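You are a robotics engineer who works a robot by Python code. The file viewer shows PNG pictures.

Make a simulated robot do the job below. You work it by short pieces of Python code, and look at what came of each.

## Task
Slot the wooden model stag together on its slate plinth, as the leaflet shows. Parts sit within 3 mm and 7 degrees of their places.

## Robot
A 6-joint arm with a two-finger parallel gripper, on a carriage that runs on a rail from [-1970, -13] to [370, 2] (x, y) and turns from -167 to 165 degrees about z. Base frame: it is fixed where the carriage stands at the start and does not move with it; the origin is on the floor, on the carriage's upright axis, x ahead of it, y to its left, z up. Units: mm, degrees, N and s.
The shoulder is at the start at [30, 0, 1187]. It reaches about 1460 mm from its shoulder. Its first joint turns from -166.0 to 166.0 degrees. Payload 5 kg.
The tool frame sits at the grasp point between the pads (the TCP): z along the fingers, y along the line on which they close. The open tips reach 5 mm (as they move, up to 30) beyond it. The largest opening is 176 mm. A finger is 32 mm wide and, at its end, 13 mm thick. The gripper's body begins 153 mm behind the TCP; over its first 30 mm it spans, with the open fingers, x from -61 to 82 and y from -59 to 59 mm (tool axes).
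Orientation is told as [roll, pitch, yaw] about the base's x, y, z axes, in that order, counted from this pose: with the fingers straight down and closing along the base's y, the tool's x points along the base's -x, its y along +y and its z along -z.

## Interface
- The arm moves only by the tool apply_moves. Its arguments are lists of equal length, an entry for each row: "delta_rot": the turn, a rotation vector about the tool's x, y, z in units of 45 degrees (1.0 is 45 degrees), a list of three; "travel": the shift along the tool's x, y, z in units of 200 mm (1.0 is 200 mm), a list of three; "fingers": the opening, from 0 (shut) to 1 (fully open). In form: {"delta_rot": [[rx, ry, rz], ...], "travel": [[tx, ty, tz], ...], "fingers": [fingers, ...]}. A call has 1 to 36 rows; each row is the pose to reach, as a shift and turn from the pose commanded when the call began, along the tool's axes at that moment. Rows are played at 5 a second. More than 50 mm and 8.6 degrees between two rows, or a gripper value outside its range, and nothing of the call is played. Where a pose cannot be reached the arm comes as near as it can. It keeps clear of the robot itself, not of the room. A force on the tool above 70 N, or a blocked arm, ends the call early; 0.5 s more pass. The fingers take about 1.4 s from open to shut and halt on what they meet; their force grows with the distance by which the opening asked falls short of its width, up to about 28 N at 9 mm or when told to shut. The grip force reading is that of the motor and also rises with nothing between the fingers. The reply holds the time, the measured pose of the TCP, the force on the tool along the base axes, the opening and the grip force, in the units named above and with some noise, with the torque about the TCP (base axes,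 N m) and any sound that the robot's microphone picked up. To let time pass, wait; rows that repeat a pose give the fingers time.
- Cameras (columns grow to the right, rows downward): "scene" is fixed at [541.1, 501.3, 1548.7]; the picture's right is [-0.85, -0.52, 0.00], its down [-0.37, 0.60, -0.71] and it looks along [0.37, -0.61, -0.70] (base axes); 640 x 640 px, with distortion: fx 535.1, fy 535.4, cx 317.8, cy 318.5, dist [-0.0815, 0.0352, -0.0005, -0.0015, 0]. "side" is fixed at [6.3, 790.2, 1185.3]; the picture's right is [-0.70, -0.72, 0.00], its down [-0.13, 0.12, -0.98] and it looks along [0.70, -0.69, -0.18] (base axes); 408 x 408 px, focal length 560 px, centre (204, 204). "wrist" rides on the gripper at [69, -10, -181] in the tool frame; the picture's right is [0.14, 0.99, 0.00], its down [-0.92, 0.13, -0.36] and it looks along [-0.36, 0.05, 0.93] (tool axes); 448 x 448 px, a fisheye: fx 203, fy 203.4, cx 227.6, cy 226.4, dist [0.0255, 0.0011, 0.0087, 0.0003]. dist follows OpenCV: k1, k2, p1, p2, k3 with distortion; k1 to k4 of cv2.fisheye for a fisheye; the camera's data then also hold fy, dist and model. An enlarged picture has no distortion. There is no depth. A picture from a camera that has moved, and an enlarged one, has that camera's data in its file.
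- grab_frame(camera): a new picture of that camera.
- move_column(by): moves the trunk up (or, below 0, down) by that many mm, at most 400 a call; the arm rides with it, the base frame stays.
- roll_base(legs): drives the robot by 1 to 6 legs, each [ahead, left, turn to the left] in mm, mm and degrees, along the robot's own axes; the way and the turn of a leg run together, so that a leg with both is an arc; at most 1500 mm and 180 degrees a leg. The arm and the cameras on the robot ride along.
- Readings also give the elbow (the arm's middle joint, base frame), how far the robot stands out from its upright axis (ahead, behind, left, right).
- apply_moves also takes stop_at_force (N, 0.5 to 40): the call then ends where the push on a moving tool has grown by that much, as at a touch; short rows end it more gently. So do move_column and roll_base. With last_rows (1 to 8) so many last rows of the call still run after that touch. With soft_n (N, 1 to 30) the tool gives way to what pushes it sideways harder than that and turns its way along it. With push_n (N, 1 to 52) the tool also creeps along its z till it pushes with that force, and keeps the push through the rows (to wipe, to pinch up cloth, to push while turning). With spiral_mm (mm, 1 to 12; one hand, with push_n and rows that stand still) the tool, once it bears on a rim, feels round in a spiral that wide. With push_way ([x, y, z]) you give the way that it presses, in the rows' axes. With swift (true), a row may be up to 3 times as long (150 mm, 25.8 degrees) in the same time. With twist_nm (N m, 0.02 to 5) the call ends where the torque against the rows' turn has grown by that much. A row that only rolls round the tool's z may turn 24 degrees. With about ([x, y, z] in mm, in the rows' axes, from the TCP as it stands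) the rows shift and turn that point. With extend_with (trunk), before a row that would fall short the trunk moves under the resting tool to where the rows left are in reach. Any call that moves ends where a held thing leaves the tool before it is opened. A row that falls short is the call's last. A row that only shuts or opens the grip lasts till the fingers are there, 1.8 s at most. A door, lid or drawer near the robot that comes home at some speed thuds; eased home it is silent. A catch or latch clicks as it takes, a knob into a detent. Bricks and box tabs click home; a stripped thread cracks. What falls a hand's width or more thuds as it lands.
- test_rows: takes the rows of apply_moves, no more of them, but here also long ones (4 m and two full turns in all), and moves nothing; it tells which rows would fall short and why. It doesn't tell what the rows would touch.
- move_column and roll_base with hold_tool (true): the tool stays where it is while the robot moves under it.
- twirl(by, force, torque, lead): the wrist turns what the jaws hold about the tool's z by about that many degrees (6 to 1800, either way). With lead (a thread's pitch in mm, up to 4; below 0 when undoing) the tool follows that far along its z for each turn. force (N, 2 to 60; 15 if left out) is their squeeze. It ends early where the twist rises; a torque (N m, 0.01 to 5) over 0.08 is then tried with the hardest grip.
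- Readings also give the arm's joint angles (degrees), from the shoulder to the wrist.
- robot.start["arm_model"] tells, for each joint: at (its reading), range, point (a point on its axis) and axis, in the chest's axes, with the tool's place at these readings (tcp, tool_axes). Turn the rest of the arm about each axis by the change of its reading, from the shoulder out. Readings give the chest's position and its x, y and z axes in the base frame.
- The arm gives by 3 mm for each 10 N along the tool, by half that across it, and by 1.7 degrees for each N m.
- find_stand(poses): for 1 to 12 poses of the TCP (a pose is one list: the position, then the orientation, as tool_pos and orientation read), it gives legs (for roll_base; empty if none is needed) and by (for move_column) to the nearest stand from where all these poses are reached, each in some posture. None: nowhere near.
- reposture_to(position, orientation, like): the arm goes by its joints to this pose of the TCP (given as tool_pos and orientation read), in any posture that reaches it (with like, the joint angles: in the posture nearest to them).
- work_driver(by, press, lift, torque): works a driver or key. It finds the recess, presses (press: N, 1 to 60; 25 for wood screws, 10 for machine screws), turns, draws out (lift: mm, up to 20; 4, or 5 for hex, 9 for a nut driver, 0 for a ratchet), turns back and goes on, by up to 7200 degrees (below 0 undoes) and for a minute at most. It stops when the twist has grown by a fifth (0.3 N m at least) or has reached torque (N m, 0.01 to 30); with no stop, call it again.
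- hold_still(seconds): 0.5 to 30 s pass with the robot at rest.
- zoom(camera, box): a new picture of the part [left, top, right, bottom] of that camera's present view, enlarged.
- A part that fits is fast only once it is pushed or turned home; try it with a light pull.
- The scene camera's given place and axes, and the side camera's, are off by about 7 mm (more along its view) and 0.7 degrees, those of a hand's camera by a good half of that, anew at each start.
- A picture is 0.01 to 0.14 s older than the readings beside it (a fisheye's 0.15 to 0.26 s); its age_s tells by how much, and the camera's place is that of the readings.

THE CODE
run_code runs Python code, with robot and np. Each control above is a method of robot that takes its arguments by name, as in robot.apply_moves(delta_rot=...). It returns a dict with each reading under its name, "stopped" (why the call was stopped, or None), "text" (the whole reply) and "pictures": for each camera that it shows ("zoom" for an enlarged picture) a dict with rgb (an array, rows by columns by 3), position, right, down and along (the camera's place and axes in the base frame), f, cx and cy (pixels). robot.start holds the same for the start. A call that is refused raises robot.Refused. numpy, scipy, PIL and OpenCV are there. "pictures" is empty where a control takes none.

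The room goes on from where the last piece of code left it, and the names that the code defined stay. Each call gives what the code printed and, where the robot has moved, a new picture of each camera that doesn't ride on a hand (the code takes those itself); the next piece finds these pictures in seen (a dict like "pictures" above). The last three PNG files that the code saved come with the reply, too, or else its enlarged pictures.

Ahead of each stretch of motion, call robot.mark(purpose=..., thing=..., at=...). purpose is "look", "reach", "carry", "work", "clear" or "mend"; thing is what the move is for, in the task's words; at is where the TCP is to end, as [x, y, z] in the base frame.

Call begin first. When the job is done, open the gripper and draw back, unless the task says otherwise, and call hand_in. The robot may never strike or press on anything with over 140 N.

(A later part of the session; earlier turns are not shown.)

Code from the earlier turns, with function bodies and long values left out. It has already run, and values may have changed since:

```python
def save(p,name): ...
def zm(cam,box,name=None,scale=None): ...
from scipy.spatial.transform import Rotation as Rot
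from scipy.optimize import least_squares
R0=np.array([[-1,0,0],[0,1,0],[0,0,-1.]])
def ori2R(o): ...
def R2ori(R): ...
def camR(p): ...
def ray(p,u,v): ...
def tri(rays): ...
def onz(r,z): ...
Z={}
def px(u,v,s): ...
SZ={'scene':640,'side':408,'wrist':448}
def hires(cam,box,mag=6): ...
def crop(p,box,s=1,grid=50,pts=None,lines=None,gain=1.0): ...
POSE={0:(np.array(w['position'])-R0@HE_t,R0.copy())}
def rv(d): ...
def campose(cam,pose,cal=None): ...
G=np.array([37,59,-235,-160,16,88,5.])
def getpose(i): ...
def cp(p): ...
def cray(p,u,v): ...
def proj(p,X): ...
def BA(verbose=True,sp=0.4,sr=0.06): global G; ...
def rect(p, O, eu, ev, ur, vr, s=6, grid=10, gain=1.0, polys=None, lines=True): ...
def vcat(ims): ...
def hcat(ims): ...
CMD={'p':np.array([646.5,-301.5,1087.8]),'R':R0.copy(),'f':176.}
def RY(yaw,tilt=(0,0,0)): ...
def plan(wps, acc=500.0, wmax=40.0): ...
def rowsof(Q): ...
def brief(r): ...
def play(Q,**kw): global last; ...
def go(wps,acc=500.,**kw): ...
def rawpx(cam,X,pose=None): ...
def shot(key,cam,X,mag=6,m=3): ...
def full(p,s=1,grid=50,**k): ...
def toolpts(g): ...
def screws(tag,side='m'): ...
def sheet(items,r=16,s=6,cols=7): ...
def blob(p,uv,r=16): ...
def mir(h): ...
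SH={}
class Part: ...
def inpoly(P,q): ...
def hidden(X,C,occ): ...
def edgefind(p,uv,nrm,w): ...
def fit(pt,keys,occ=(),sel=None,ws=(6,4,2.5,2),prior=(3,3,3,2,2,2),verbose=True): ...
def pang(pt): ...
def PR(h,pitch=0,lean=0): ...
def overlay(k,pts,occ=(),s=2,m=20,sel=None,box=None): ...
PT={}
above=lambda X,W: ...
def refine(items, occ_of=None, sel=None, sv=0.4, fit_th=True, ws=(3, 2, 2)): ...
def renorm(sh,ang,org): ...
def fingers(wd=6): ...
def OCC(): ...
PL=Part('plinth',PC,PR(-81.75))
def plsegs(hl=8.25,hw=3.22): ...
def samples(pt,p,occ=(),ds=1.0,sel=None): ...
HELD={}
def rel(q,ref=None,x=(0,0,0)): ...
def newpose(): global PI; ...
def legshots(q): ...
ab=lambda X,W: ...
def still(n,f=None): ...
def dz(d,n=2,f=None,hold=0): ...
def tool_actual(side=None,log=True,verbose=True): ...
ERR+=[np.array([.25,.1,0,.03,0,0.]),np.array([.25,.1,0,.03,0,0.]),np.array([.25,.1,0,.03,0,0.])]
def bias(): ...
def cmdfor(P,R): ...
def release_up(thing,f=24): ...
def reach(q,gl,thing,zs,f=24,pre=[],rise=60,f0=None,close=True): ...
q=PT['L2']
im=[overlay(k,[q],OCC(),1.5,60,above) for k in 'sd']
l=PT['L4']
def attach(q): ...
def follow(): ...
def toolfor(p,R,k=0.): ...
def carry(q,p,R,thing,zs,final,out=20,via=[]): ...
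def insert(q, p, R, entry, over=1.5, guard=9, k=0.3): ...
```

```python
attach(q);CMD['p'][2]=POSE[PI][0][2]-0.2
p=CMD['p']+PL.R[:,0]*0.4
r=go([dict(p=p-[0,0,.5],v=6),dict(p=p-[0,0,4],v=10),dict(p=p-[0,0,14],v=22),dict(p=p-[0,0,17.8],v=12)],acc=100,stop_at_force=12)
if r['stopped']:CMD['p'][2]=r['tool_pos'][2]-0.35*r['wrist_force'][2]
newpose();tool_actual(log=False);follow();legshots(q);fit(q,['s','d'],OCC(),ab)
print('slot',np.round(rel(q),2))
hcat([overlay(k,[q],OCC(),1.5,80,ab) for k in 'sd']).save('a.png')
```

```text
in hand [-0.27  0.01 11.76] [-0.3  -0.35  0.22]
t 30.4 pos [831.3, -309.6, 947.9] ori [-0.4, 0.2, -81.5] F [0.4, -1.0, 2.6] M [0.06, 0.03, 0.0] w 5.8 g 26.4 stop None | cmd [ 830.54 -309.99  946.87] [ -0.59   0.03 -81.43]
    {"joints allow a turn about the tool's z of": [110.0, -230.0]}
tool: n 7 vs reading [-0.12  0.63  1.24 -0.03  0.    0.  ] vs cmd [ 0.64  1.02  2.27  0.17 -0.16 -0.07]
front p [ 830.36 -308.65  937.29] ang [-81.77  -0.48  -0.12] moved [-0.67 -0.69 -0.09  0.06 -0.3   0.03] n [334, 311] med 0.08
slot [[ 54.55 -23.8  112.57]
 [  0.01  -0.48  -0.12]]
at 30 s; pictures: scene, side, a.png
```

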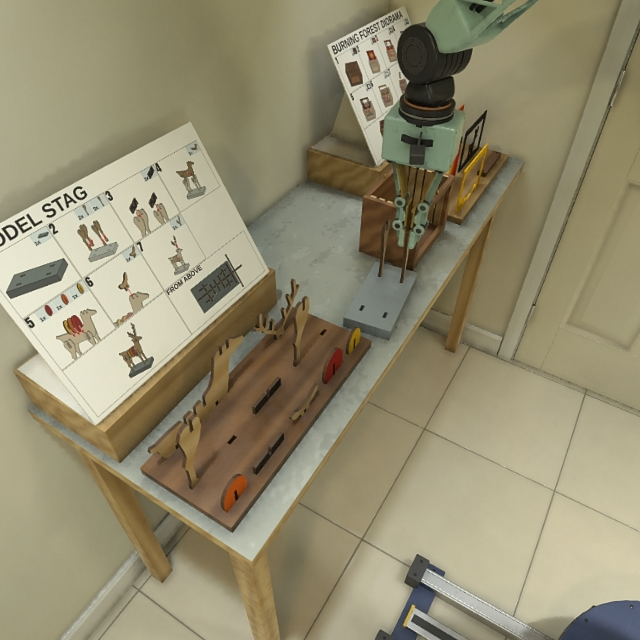

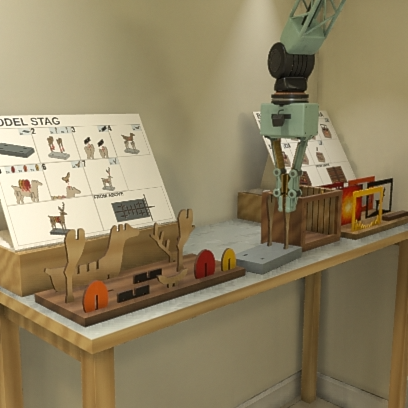

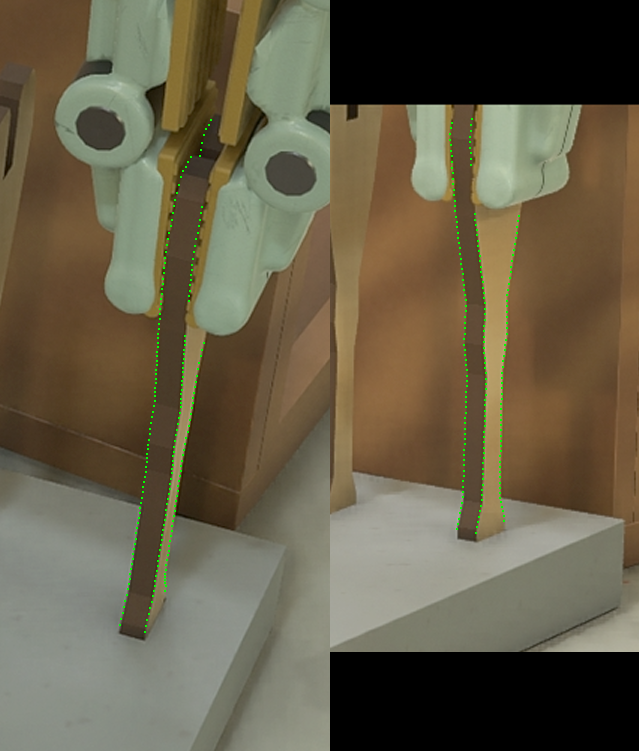

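```python
CMD['p'][2]+=0.7
release_up('second front leg')
q=PT['L3']
r=reach(q,[-6,0,10.5],'first hind leg',[1018,1015])
def legshots(q):
    bx=q.W([[-30,0,25],[25,0,25],[-35,0,-145],[20,0,-145]]);shot('s','scene',bx);shot('d','side',q.W([[-25,0,5],[20,0,5],[-25,0,-138],[20,0,-138]]),m=0)
newpose();tool_actual();legshots(q);fit(q,['s','d'],OCC(),above);attach(q)
im=[overlay(k,[q],OCC(),1.5,60,above) for k in 'sd']
l=PT['L2'];legshots(l);fit(l,['s','d'],OCC(),ab,ws=(14,8,4,2,2));print(np.round(rel(l),2))
pl=Part('plinth',PL.p,PL.R);fit(pl,['s','d'],OCC(),prior=(3,3,3,.001,.001,2),ws=(3,2,2))
hcat(im+[overlay(k,[l],OCC(),1.5,60,ab) for k in 'sd']).save('a.png')
```

```text
t 30.9 pos [830.7, -309.1, 947.7] ori [-0.6, 0.3, -81.5] F [-0.4, -0.4, -0.3] M [0.01, -0.02, 0.02] w 24.0 g 0.2 stop None | cmd [ 830.54 -309.99  947.57] [ -0.59   0.03 -81.43]
    {'mean force': [-0.15, 0.08, 0.81], "joints allow a turn about the tool's z of": [110.0, -230.0]}
t 34.8 pos [896.0, -25.7, 943.4] ori [0.0, 2.6, -89.6] F [0.6, 0.0, 2.2] M [-0.03, 0.01, 0.01] w 6.1 g 26.7 stop None | cmd [894.52 -25.52 944.08] [  0.03   2.68 -89.65]
    {"joints allow a turn about the tool's z of": [80.0, -250.0]}
tool: n 8 vs reading [-0.95 -0.13 -0.4   0.08 -0.05  0.01] vs cmd [ 0.53 -0.3  -1.09 -0.01 -0.02  0.06]
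hind p [894.62 -31.02 933.32] ang [-89.66   2.68   0.12] moved [ 0.12 -0.15  0.02  0.13 -0.03  0.  ] n [336, 310] med 0.08
in hand [-5.63 -0.48  9.42] [-0.08  0.    0.07]
front p [ 832.88 -309.47  936.9 ] ang [-81.93  -0.06  -1.24] moved [ 1.17  2.38 -0.4  -1.12  0.42 -0.16] n [465, 419] med 0.08
[[ 55.73 -21.42 112.18]
 [ -0.16  -0.06  -1.24]]
plinth p [ 846.04 -251.24  824.73] ang [-81.76   0.     0.  ] moved [-0.02 -0.07  0.01  0.    0.    0.01] n [228, 215] med 0.27
at 35 s; pictures: scene, side, a.png
```

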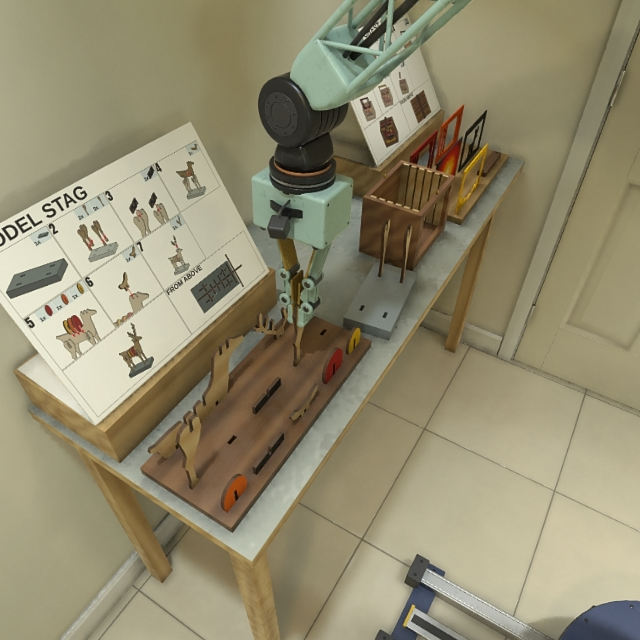

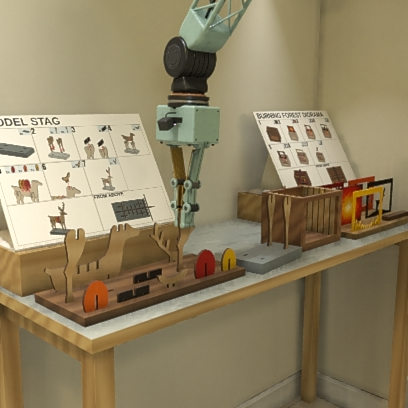

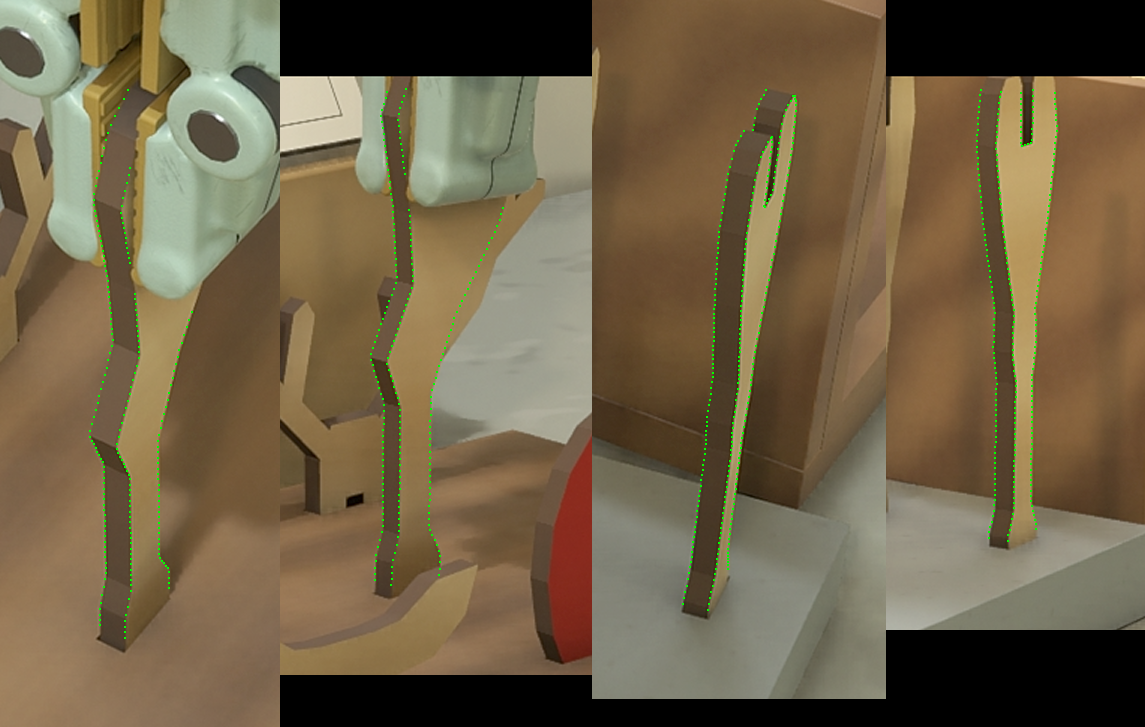

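```python
CMD['p'][2]-=0.9;ERR[-1][2]+=0.9
# the camera frame puts a held part about 0.6 mm farther towards the head at the plinth than at the rack
HELD['p']+=np.array([-0.3,0.3,0.3])
r=carry(q,PL.W([-42,24,135.5]),PL.R,'first hind leg',[990,990],23.5)
newpose();tool_actual();follow();legshots(q);fit(q,['s','d'],OCC(),lambda X,W:X[:,2]>-127.9);attach(q)
print('tab',np.round(rel(q,x=(-14,0,-128)),2))
hcat([overlay(k,[q],OCC(),2,60) for k in 'sd']).save('a.png')
```

```text
t 37.1 pos [864.1, -198.4, 969.2] ori [-0.3, 0.0, -81.5] F [-0.8, 0.1, 0.2] M [0.03, -0.05, -0.03] w 6.1 g 26.6 stop None | cmd [ 862.91 -200.4   969.98] [ -0.04  -0.03 -81.69]
    {"joints allow a turn about the tool's z of": [100.0, -240.0]}
tool: n 7 vs reading [-0.44 -0.21  1.11 -0.   -0.02  0.02] vs cmd [ 0.75  1.79  0.33 -0.01  0.24  0.21]
hind p [ 863.89 -204.38  961.01] ang [-81.58   0.01  -0.23] moved [-0.2  -0.4   0.42 -0.03  0.02 -0.03] n [387, 384] med 0.09
in hand [-5.74 -0.58  9.3 ] [-0.1   0.02  0.05]
tab [[-57.87  23.74   8.29]
 [  0.19   0.01  -0.23]]
at 37 s; pictures: scene, side, a.png
```

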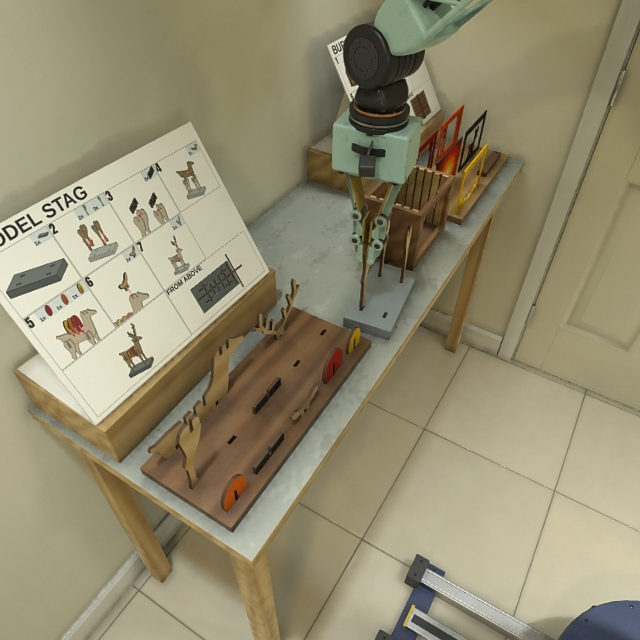

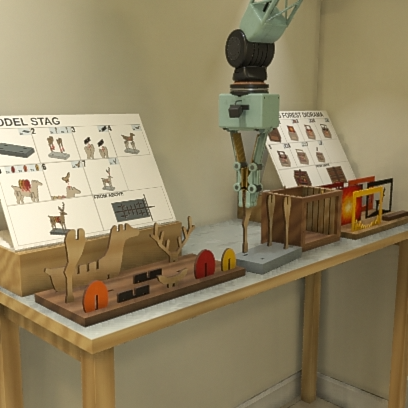

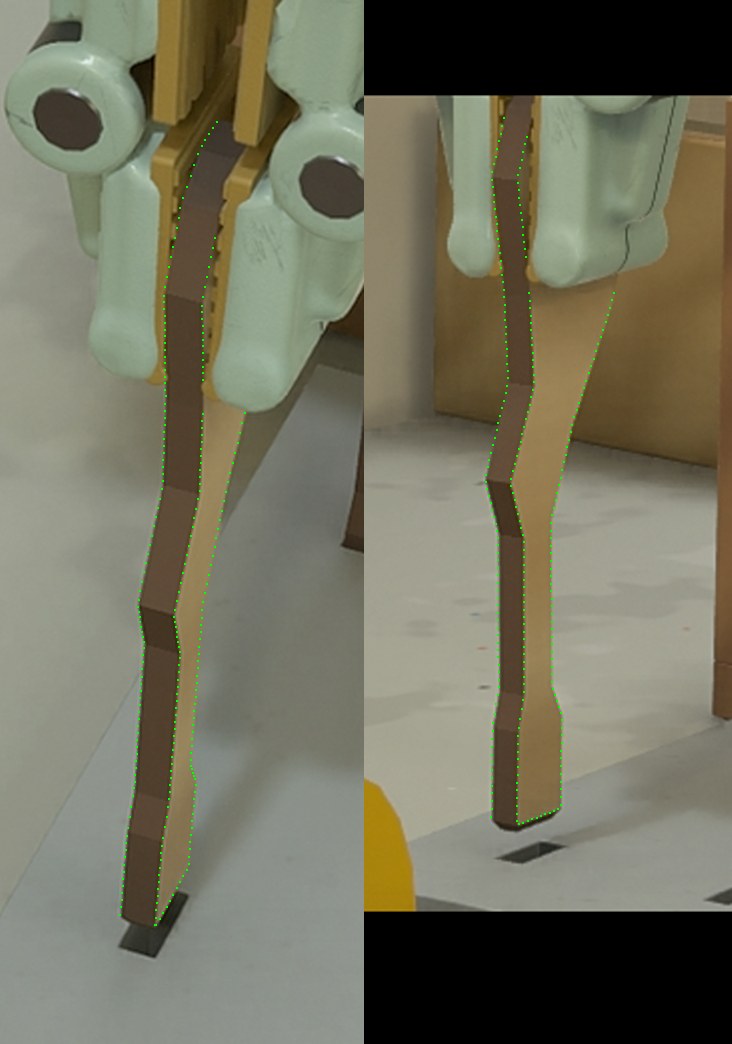

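```python
def insert(q,p,R,entry,over=2.0,guard=14,k=0.3):
    t=toolfor(p,R,k);h=CMD['p'][2]-t['p'][2];up=np.array([0,0,1.]);h1=max(min(h-0.5,entry+2),h-6)
    r=go([dict(p=t['p']+up*h1,R=t['R'],v=14,b=1),dict(p=t['p']+up*(entry-4),v=9),dict(p=t['p']+up*2,v=24),dict(p=t['p']-up*over,v=12)],acc=100,stop_at_force=guard)
    if r['stopped']:CMD['p'][2]=r['tool_pos'][2]+0.6-0.35*r['wrist_force'][2]
    return r
r=insert(q,PL.W([-42,24,112.1]),PL.R,18,k=0.4)
newpose();tool_actual(log=False);follow();legshots(q);fit(q,['s','d'],OCC(),ab)
print('slot',np.round(rel(q),2),'tab',np.round(rel(q,x=(-14,0,-128))[0],2))
hcat([overlay(k,[q],OCC(),1.5,80,ab) for k in 'sd']).save('a.png')
```

```text
t 39.2 pos [864.1, -201.0, 962.0] ori [0.1, 0.3, -82.0] F [-0.7, 0.1, 0.2] M [0.03, 0.03, 0.06] w 6.1 g 26.2 stop stopped in row 8: the force on the tool changed by as much as was asked; the commanded pose now lies on the row's line, as far along as the tool got | cmd [ 863.1  -201.38  943.98] [  0.08  -0.05 -81.77]
    {"joints allow a turn about the tool's z of": [100.0, -240.0], 'stopped in row 8': "the force on the tool changed by as much as was asked; the commanded pose now lies on the row's line, as far along as the tool got"}
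tool: n 7 vs reading [-0.26  0.74  0.2  -0.08 -0.04  0.01] vs cmd [ 0.74  1.12 -0.33  0.27 -0.01 -0.22]
hind p [ 864.6  -206.23  952.86] ang [-82.23  -0.12  -0.28] moved [ 0.32  0.48 -0.02 -0.45 -0.35 -0.14] n [383, 374] med 0.07
slot [[-41.91  24.74 128.14]
 [ -0.46  -0.12  -0.28]] tab [-55.66  24.24   0.11]
at 39 s; pictures: scene, side, a.png
```

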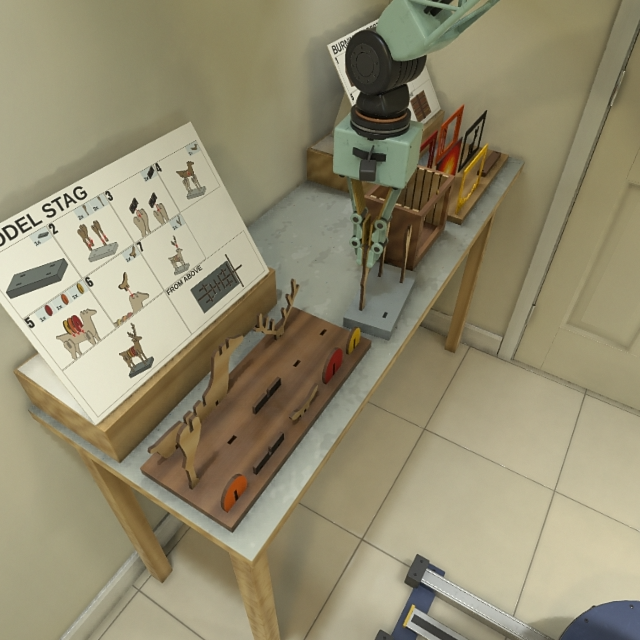

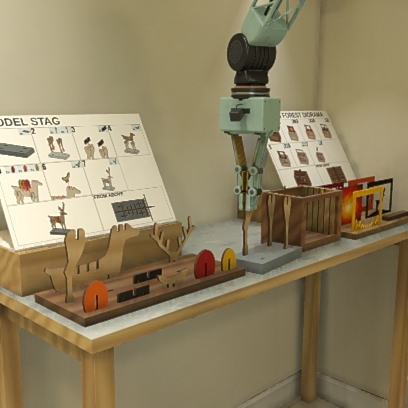

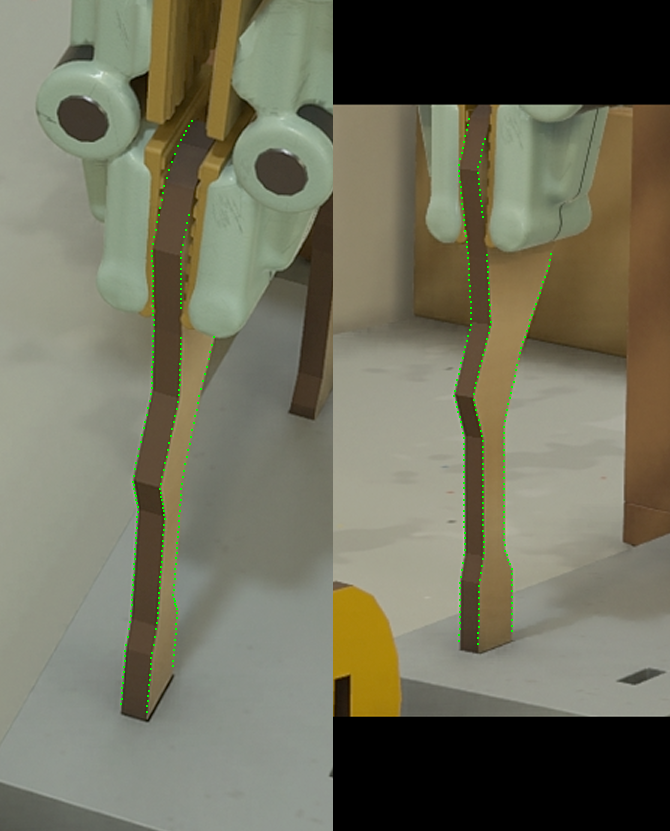

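```python
attach(q);CMD['p'][2]=POSE[PI][0][2]
ERR.append(np.array([.74,1.12,0,.2,0,-.2]))
p=CMD['p']+PL.R@np.array([-.35,-.5,0])
r=go([dict(p=p-[0,0,.3],v=6),dict(p=p-[0,0,4],v=10),dict(p=p-[0,0,14],v=22),dict(p=p-[0,0,18],v=12)],acc=100,stop_at_force=12)
if r['stopped']:CMD['p'][2]=r['tool_pos'][2]+.6-0.35*r['wrist_force'][2]
newpose();tool_actual(log=False);follow();legshots(q);fit(q,['s','d'],OCC(),ab)
print('slot',np.round(rel(q),2),'tab',np.round(rel(q,x=(-14,0,-128))[0],2))
hcat([overlay(k,[q],OCC(),1.5,80,ab) for k in 'sd']).save('a.png')
```

```text
in hand [-6.05 -0.1   9.32] [-0.24 -0.33 -0.4 ]
t 41.2 pos [863.6, -199.1, 946.3] ori [0.0, 0.2, -82.1] F [-0.2, 0.0, 4.0] M [-0.01, 0.13, -0.02] w 6.1 g 26.9 stop None | cmd [ 862.56 -201.1   944.2 ] [  0.08  -0.05 -81.77]
    {"joints allow a turn about the tool's z of": [100.0, -240.0]}
tool: n 6 vs reading [-0.4  -1.26 -0.23  0.01 -0.05  0.02] vs cmd [ 0.64  0.75  1.87  0.24  0.07 -0.31]
hind p [ 863.71 -206.05  936.77] ang [-82.13  -0.23  -0.01] moved [-0.31 -0.18  0.04  0.35 -0.1   0.19] n [334, 329] med 0.06
slot [[-42.22  23.89 112.05]
 [ -0.36  -0.23  -0.01]] tab [-55.71  23.96 -16.01]
at 41 s; pictures: scene, side, a.png
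```

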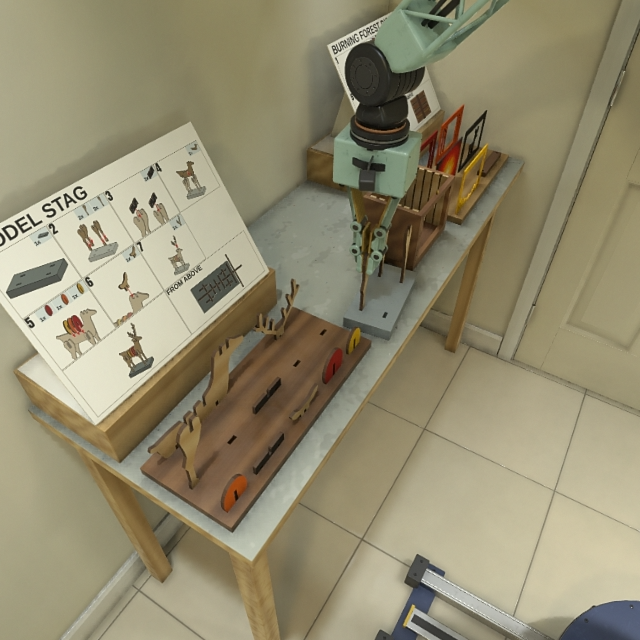

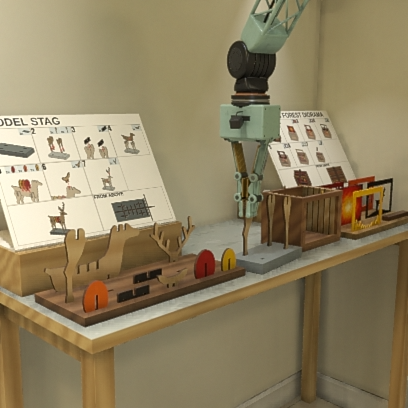

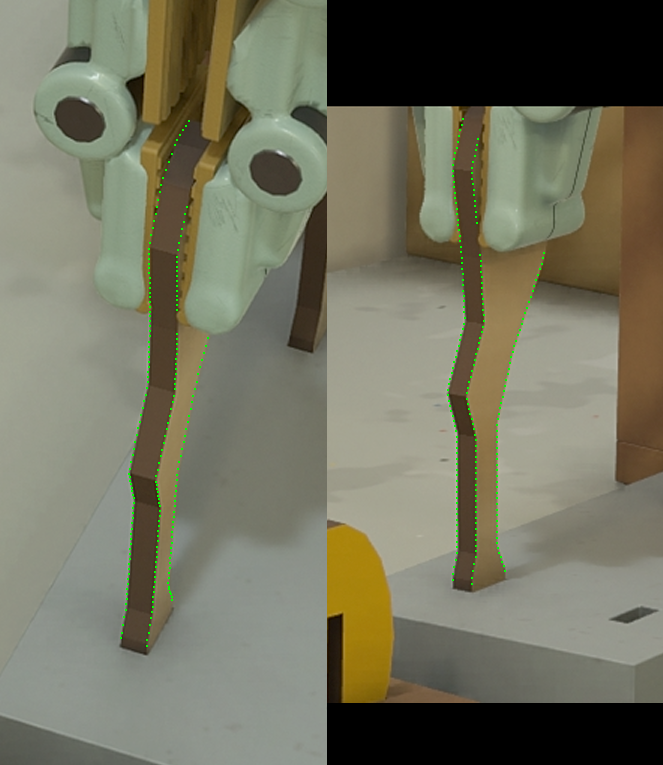

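```python
EP=[np.array(e) for e in [[.25,.43,0,.03,0,0],[.25,.43,0,.03,0,0],[.07,.23,0,.04,.1,-.07],[.17,.6,0,.12,-.21,-.09],[.64,1.02,0,.17,-.16,-.07],[.75,1.79,0,-.01,.24,.21],[.74,1.12,0,.27,0,-.22],[.64,.75,0,.24,.07,-.31]]]
ER=[np.array(e) for e in [[.02,-.08,0,0,0,-.1],[.28,.09,0,.02,.12,-.03],[.53,-.3,0,0,0,.06]]]
CMD['p'][2]+=0.4
release_up('first hind leg')
q=PT['L1'];ERR=ER
r=reach(q,[-6,0,10.5],'second hind leg',[1015,1012])
newpose();tool_actual();legshots(q);fit(q,['s','d'],OCC(),above);attach(q)
im=[overlay(k,[q],OCC(),1.2,60,above) for k in 'sd']
l=PT['L3'];legshots(l);fit(l,['s','d'],OCC(),ab,ws=(14,8,4,2,2));print(np.round(rel(l),2))
assert 5<r['gripper_width']<7 and abs(HELD['p'][0]+6)<2
ERR=EP
r=carry(q,PL.W([-42,-24,135.]),PL.R,'second hind leg',[1035,1030],23)
newpose();tool_actual();follow();legshots(q);fit(q,['s','d'],OCC(),lambda X,W:X[:,2]>-127.9);attach(q)
print('tab',np.round(rel(q,x=(-14,0,-128)),2))
pl=Part('plinth',PL.p,PL.R);fit(pl,['s','d'],OCC(),prior=(3,3,3,.001,.001,2),ws=(3,2,2))
hcat(im+[overlay(k,[q],OCC(),1.5,60) for k in 'sd']).save('a.png')
```

```text
t 41.9 pos [864.1, -199.8, 944.3] ori [0.0, 0.2, -82.1] F [-0.4, 0.6, -0.2] M [0.02, 0.0, 0.01] w 24.0 g 0.1 stop None | cmd [ 862.56 -201.1   944.6 ] [  0.08  -0.05 -81.77]
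    {'mean force': [-0.23, 0.32, 1.43], "joints allow a turn about the tool's z of": [100.0, -240.0]}
t 46.4 pos [893.9, 254.2, 942.4] ori [0.1, 2.5, -90.0] F [-1.2, -0.1, 0.0] M [0.02, 0.01, -0.05] w 6.1 g 26.8 stop None | cmd [892.62 253.87 944.14] [  0.06   2.68 -89.65]
    {"joints allow a turn about the tool's z of": [70.0, -270.0]}
tool: n 5 vs reading [ 0.08 -0.79  0.27  0.07  0.    0.05] vs cmd [ 1.36 -0.46 -1.47 -0.11 -0.04 -0.3 ]
hind p [893.4  248.17 933.47] ang [-90.     2.72  -0.13] moved [ 0.1   0.48  0.1  -0.13  0.03 -0.33] n [308, 334] med 0.09
in hand [-5.65 -0.6   8.96] [-0.05  0.15 -0.22]
hind p [ 864.04 -209.65  936.56] ang [-81.88   1.45   0.09] moved [ 3.61 -0.17 -0.22  0.09  1.68  0.25] n [492, 407] med 0.08
[[-38.6   23.69 111.84]
 [ -0.11   1.45   0.09]]
t 50.6 pos [816.7, -207.3, 967.1] ori [0.2, -0.4, -81.5] F [-0.4, 0.1, 0.6] M [0.03, 0.01, 0.01] w 6.1 g 27.0 stop None | cmd [ 815.65 -208.22  968.66] [  0.21  -0.26 -81.66]
    {"joints allow a turn about the tool's z of": [100.0, -240.0]}
tool: n 6 vs reading [-0.19  0.11 -0.29 -0.01 -0.05 -0.  ] vs cmd [ 0.86  1.03 -1.86 -0.15 -0.06  0.16]
hind p [ 817.06 -213.24  957.87] ang [-81.74  -0.26   0.24] moved [ 0.36  0.2  -0.03  0.22  0.01 -0.19] n [391, 381] med 0.07
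in hand [-6.   -0.39  8.98] [-0.24  0.16 -0.01]
tab [[-55.2  -22.78   5.09]
 [  0.04  -0.26   0.24]]
plinth p [ 845.94 -251.23  824.79] ang [-81.84  -0.    -0.  ] moved [-0.05 -0.16  0.07 -0.   -0.   -0.06] n [257, 260] med 0.22
at 51 s; pictures: scene, side, a.png
```

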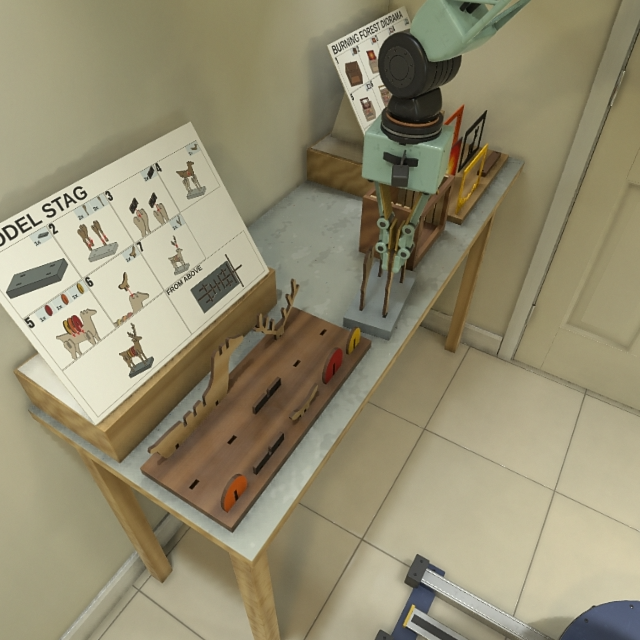

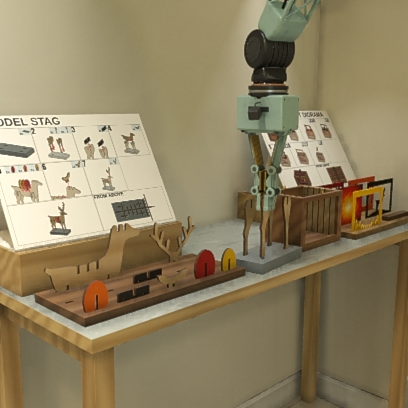

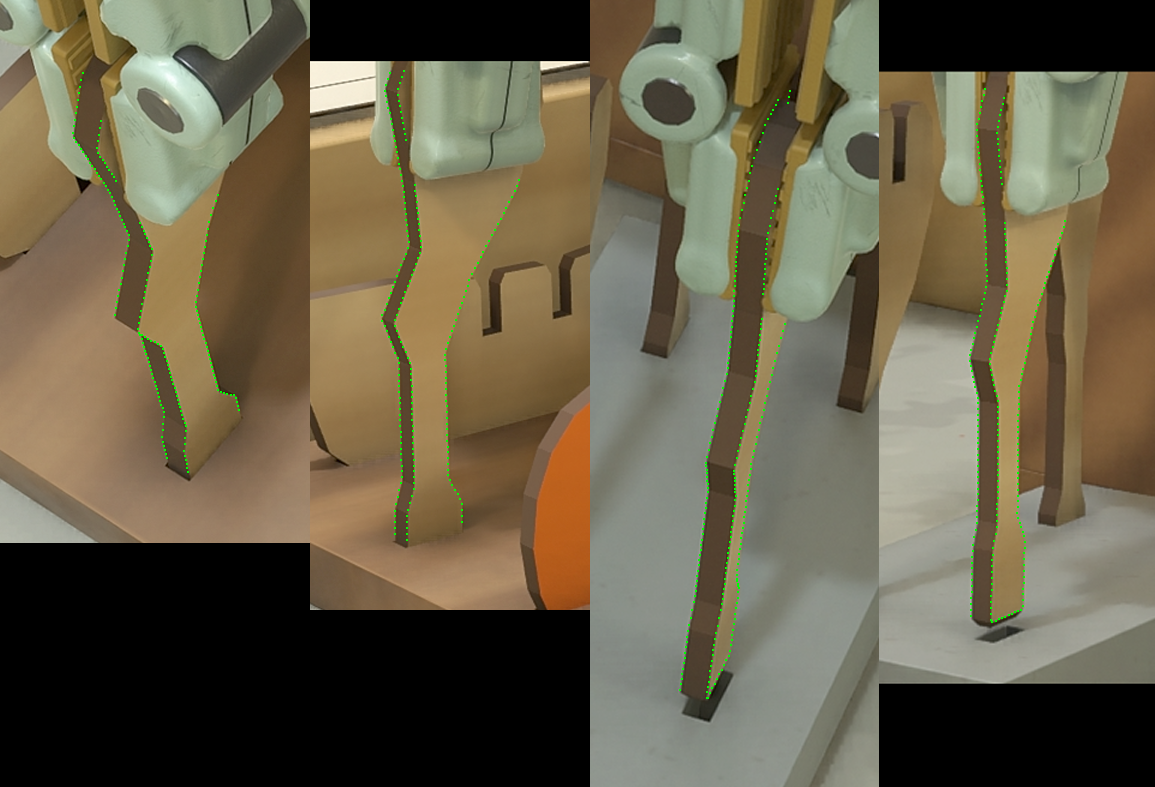

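```python
CMD['p'][2]-=1.5;EP[-1][2]+=1.5;ER[-1][2]+=1.5
PL.p=np.array([846.03,-251.24,824.74]);PL.R=PR(-81.79)
r=insert(q,PL.W([-42,-24,112.1]),PL.R,18,k=0.5,guard=7)
newpose();tool_actual(log=False);follow();legshots(q);fit(q,['s','d'],OCC(),ab)
print('slot',np.round(rel(q),2),'tab',np.round(rel(q,x=(-14,0,-128))[0],2))
hcat([overlay(k,[q],OCC(),1.5,80,ab) for k in 'sd']).save('a.png')
```

```text
t 52.9 pos [815.1, -207.7, 945.5] ori [0.1, -0.2, -81.5] F [-0.2, 1.4, 2.9] M [0.06, 0.04, -0.02] w 6.1 g 26.4 stop None | cmd [ 815.11 -208.01  944.  ] [ -0.02  -0.12 -81.61]
    {"joints allow a turn about the tool's z of": [100.0, -240.0]}
tool: n 6 vs reading [ 0.52  0.05  0.19  0.09 -0.03 -0.01] vs cmd [ 0.51  0.36  1.69  0.02 -0.16  0.1 ]
hind p [ 816.51 -213.56  936.73] ang [-81.74   0.     0.02] moved [-0.05  0.38  0.01 -0.12 -0.04  0.  ] n [340, 325] med 0.08
slot [[-41.51 -23.84 111.99]
 [  0.05   0.     0.02]] tab [-55.52 -23.8  -16.01]
at 53 s; pictures: scene, side, a.png
```

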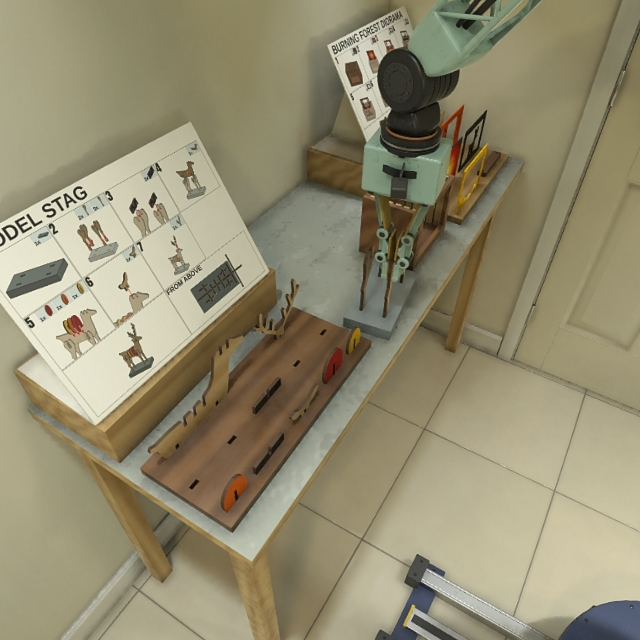

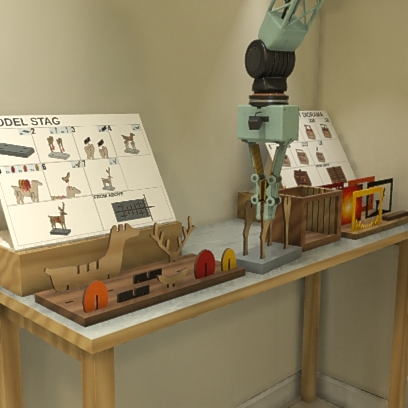

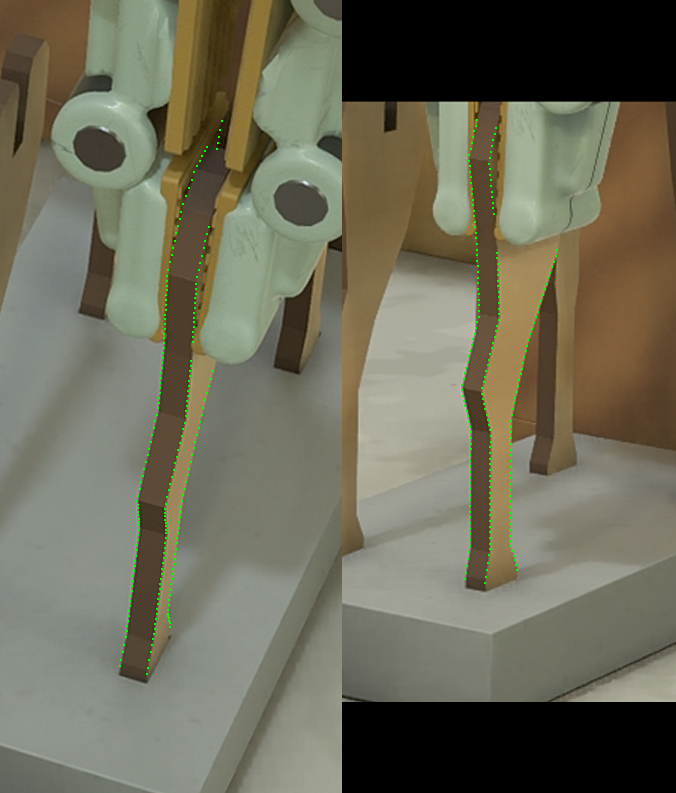

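```python
EP.append(np.array([.51,.36,0,.02,-.16,.1]));CMD['p'][2]+=0.4
SH['bar']=np.array(mir([(3.2,1),(3.2,11),(4.8,14),(35,14),(37,12),(37,-15),(35,-17),(28.8,-17),(27.2,-14),(27.2,0),(20.8,0),(20.8,-14),(19.2,-17)]),float)
for k in['bar1','bar2']:fit(PT[k],['S0','D0'],[],above)
release_up('second hind leg',22)
q=PT['bar2'];ERR=ER
r=reach(q,[0,0,26.6],'first cross bar',[1012,940],pre=[dict(p=[830,-150,1012],b=30)])
def partshots(q,extra=[],m=8):
    P=q.poly;bx=np.vstack([q.W(np.c_[P[:,0],0*P[:,0],P[:,1]])]+[np.atleast_2d(e) for e in extra]);shot('s','scene',bx,m=m);shot('d','side',bx,m=m/2)
newpose();tool_actual();partshots(q);fit(q,['s','d'],OCC(),above,prior=(3,3,3,1,1,1));attach(q)
hcat([overlay(k,[q],OCC(),2.2,60,above) for k in 'sd']).save('a.png')
bx=PL.W([[u,v,z] for u in(-70,75) for v in(-30,30) for z in (0,135)]);shot('s','scene',bx);shot('d','side',bx)
LEGS=['L4','L2','L3','L1']
for k in LEGS:l=PT[k];fit(l,['s','d'],OCC(),ab,ws=(12,8,4,2,2),verbose=False);print(k,np.round(rel(l),2).tolist())
hcat([overlay(k,[PT[n] for n in LEGS],OCC(),1.8,30,ab) for k in 'sd']).save('b.png')
```

```text
bar p [827.64 168.44 821.82] ang [-89.61   0.01   0.02] moved [-0.04 -0.05  0.01 -0.02  0.07  0.1 ] n [213, 243] med 0.1
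bar p [894.18  80.38 821.85] ang [-89.6    0.05   0.17] moved [-0.01 -0.01  0.   -0.    0.09  0.08] n [241, 241] med 0.12
t 53.6 pos [816.2, -207.3, 944.5] ori [0.1, -0.2, -81.5] F [-0.6, -0.3, 0.3] M [-0.01, -0.03, -0.01] w 22.1 g 0.0 stop None | cmd [ 815.11 -208.01  944.4 ] [ -0.02  -0.12 -81.61]
    {'mean force': [-0.12, 0.05, 0.92], "joints allow a turn about the tool's z of": [100.0, -240.0]}
t 57.9 pos [893.6, 82.1, 847.9] ori [0.2, 0.0, -89.6] F [-0.2, -0.3, -0.2] M [0.02, 0.01, 0.0] w 5.9 g 26.6 stop None | cmd [893.55  80.54 848.44] [  0.19   0.08 -89.51]
    {"joints allow a turn about the tool's z of": [70.0, -260.0]}
tool: n 8 vs reading [ 0.28 -0.6  -0.02 -0.01 -0.01 -0.01] vs cmd [ 0.32  0.95 -0.56 -0.09 -0.02 -0.11]
bar p [893.58  80.49 821.95] ang [-89.52   0.04   1.22] moved [-0.11 -0.59  0.1   1.05 -0.01  0.08] n [86, 117] med 0.1
in hand [-1.   -0.39 25.93] [0.09 0.06 1.01]
L4 [[55.89, 23.81, 112.14], [-0.1, -0.01, 0.04]]
L2 [[55.85, -21.06, 112.09], [-0.14, -0.02, -1.34]]
L3 [[-38.57, 23.77, 111.8], [-0.05, 1.46, 0.09]]
L1 [[-41.51, -23.81, 112.06], [0.07, -0.01, 0.04]]
at 58 s; pictures: scene, side, a.png, b.png
```

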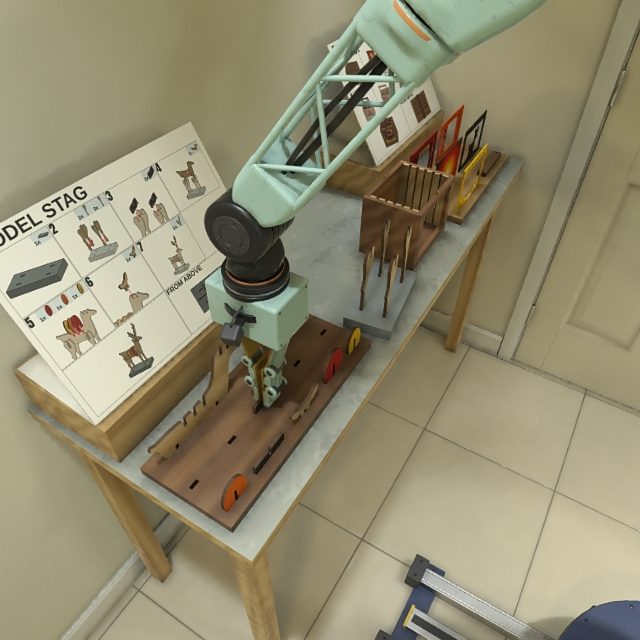

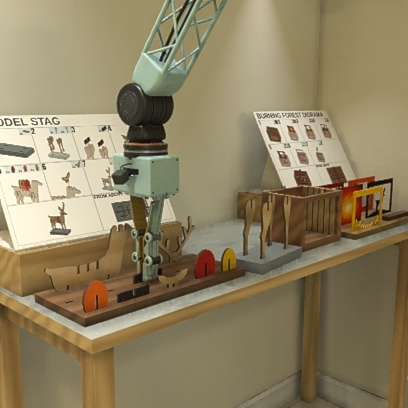

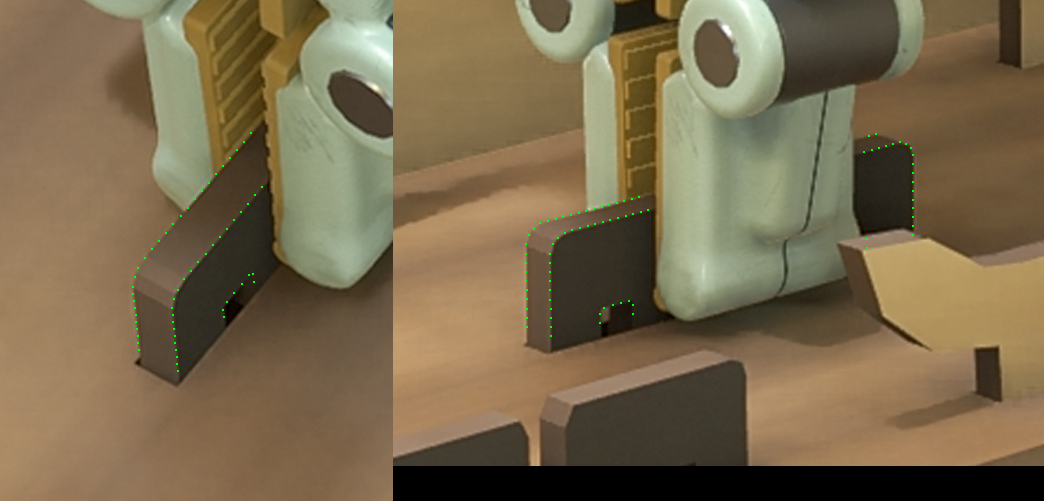

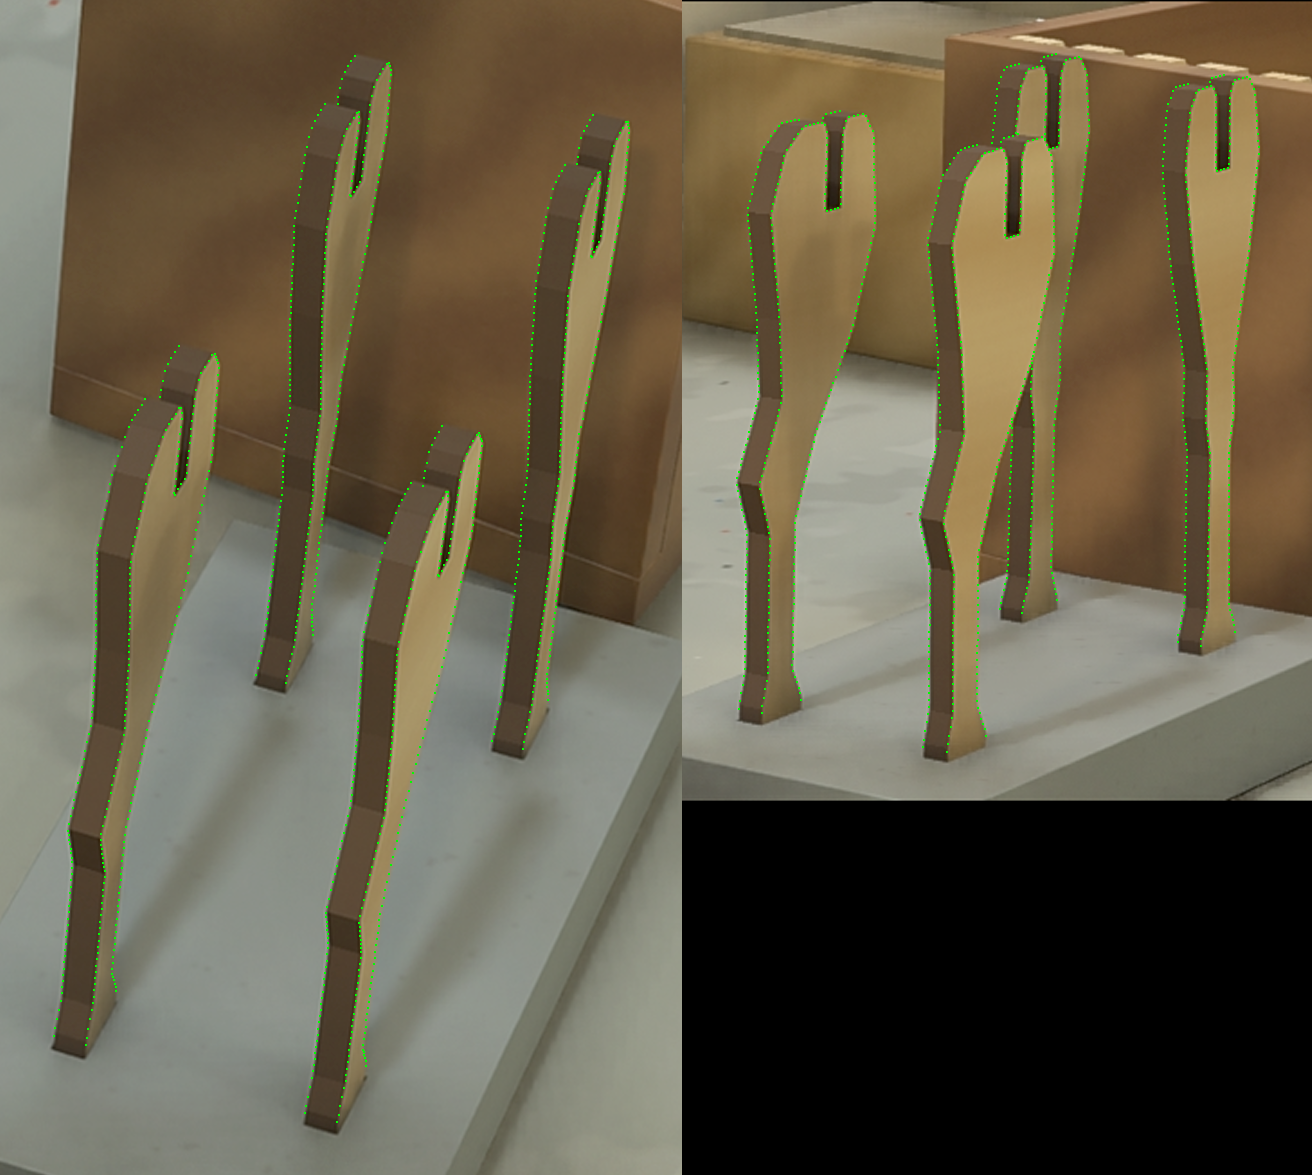

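```python
RX=PL.R@rv([0,0,90]);ERR=EP
HELD['R']=R0@PR(0,0.05,0.3);HELD['p'][1]=-0.2
r=carry(q,PL.W([55.9,1.4,156]),RX,'first cross bar',[925,1035],44,out=16,via=[dict(p=[872,-110,1035],R=RY(-25),v=220,b=60)])
EX=[np.array([.45,.6,0,.05,0,0])]*2;ERR=EX
newpose();tool_actual();follow();partshots(q,[PL.W([56,0,90])]);fit(q,['s','d'],OCC(),ws=(8,5,3,2));attach(q)
PX=Part('x',PL.p,RX)
def relx(q,x=(0,0,0)): return np.round([rel(q,x=x)[0],rel(q,PX)[1]],2).tolist()
print(relx(q))
c=shot('w','wrist',q.W([[0,0,-20],[-37,0,0]]),mag=5)
hcat([overlay(k,[q],OCC(),2.2,70) for k in 'sd']).save('a.png')
hcat([vcat([rect(Z[k],q.W([0,3,0]),q.R[:,0],q.R[:,2],[-42,42],[-30,20],10,5,gain=1.4,lines=False) for k in 'sd']),full(c,1.8)]).save('b.png')
```

```text
t 62.1 pos [853.6, -308.2, 1008.1] ori [-0.4, 0.0, 8.3] F [-0.1, 0.2, -1.0] M [-0.01, -0.03, 0.02] w 5.9 g 26.6 stop None | cmd [ 853.85 -306.96 1006.7 ] [-0.37 -0.02  8.24]
    {"joints allow a turn about the tool's z of": [200.0, -140.0]}
tool: n 8 vs reading [-0.    0.57  0.21 -0.02  0.04 -0.  ] vs cmd [-0.25 -0.67  1.61 -0.05  0.06  0.06]
bar p [ 854.31 -306.93  982.26] ang [8.02 0.26 0.14] moved [-0.17  0.98 -0.12  0.25  0.16 -0.28] n [187, 220] med 0.16
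in hand [-0.83  0.78 26.05] [-0.27  0.21  0.55]
[[56.3, 0.24, 157.52], [-0.19, 0.26, 0.14]]
at 62 s; pictures: scene, side, a.png, b.png
```

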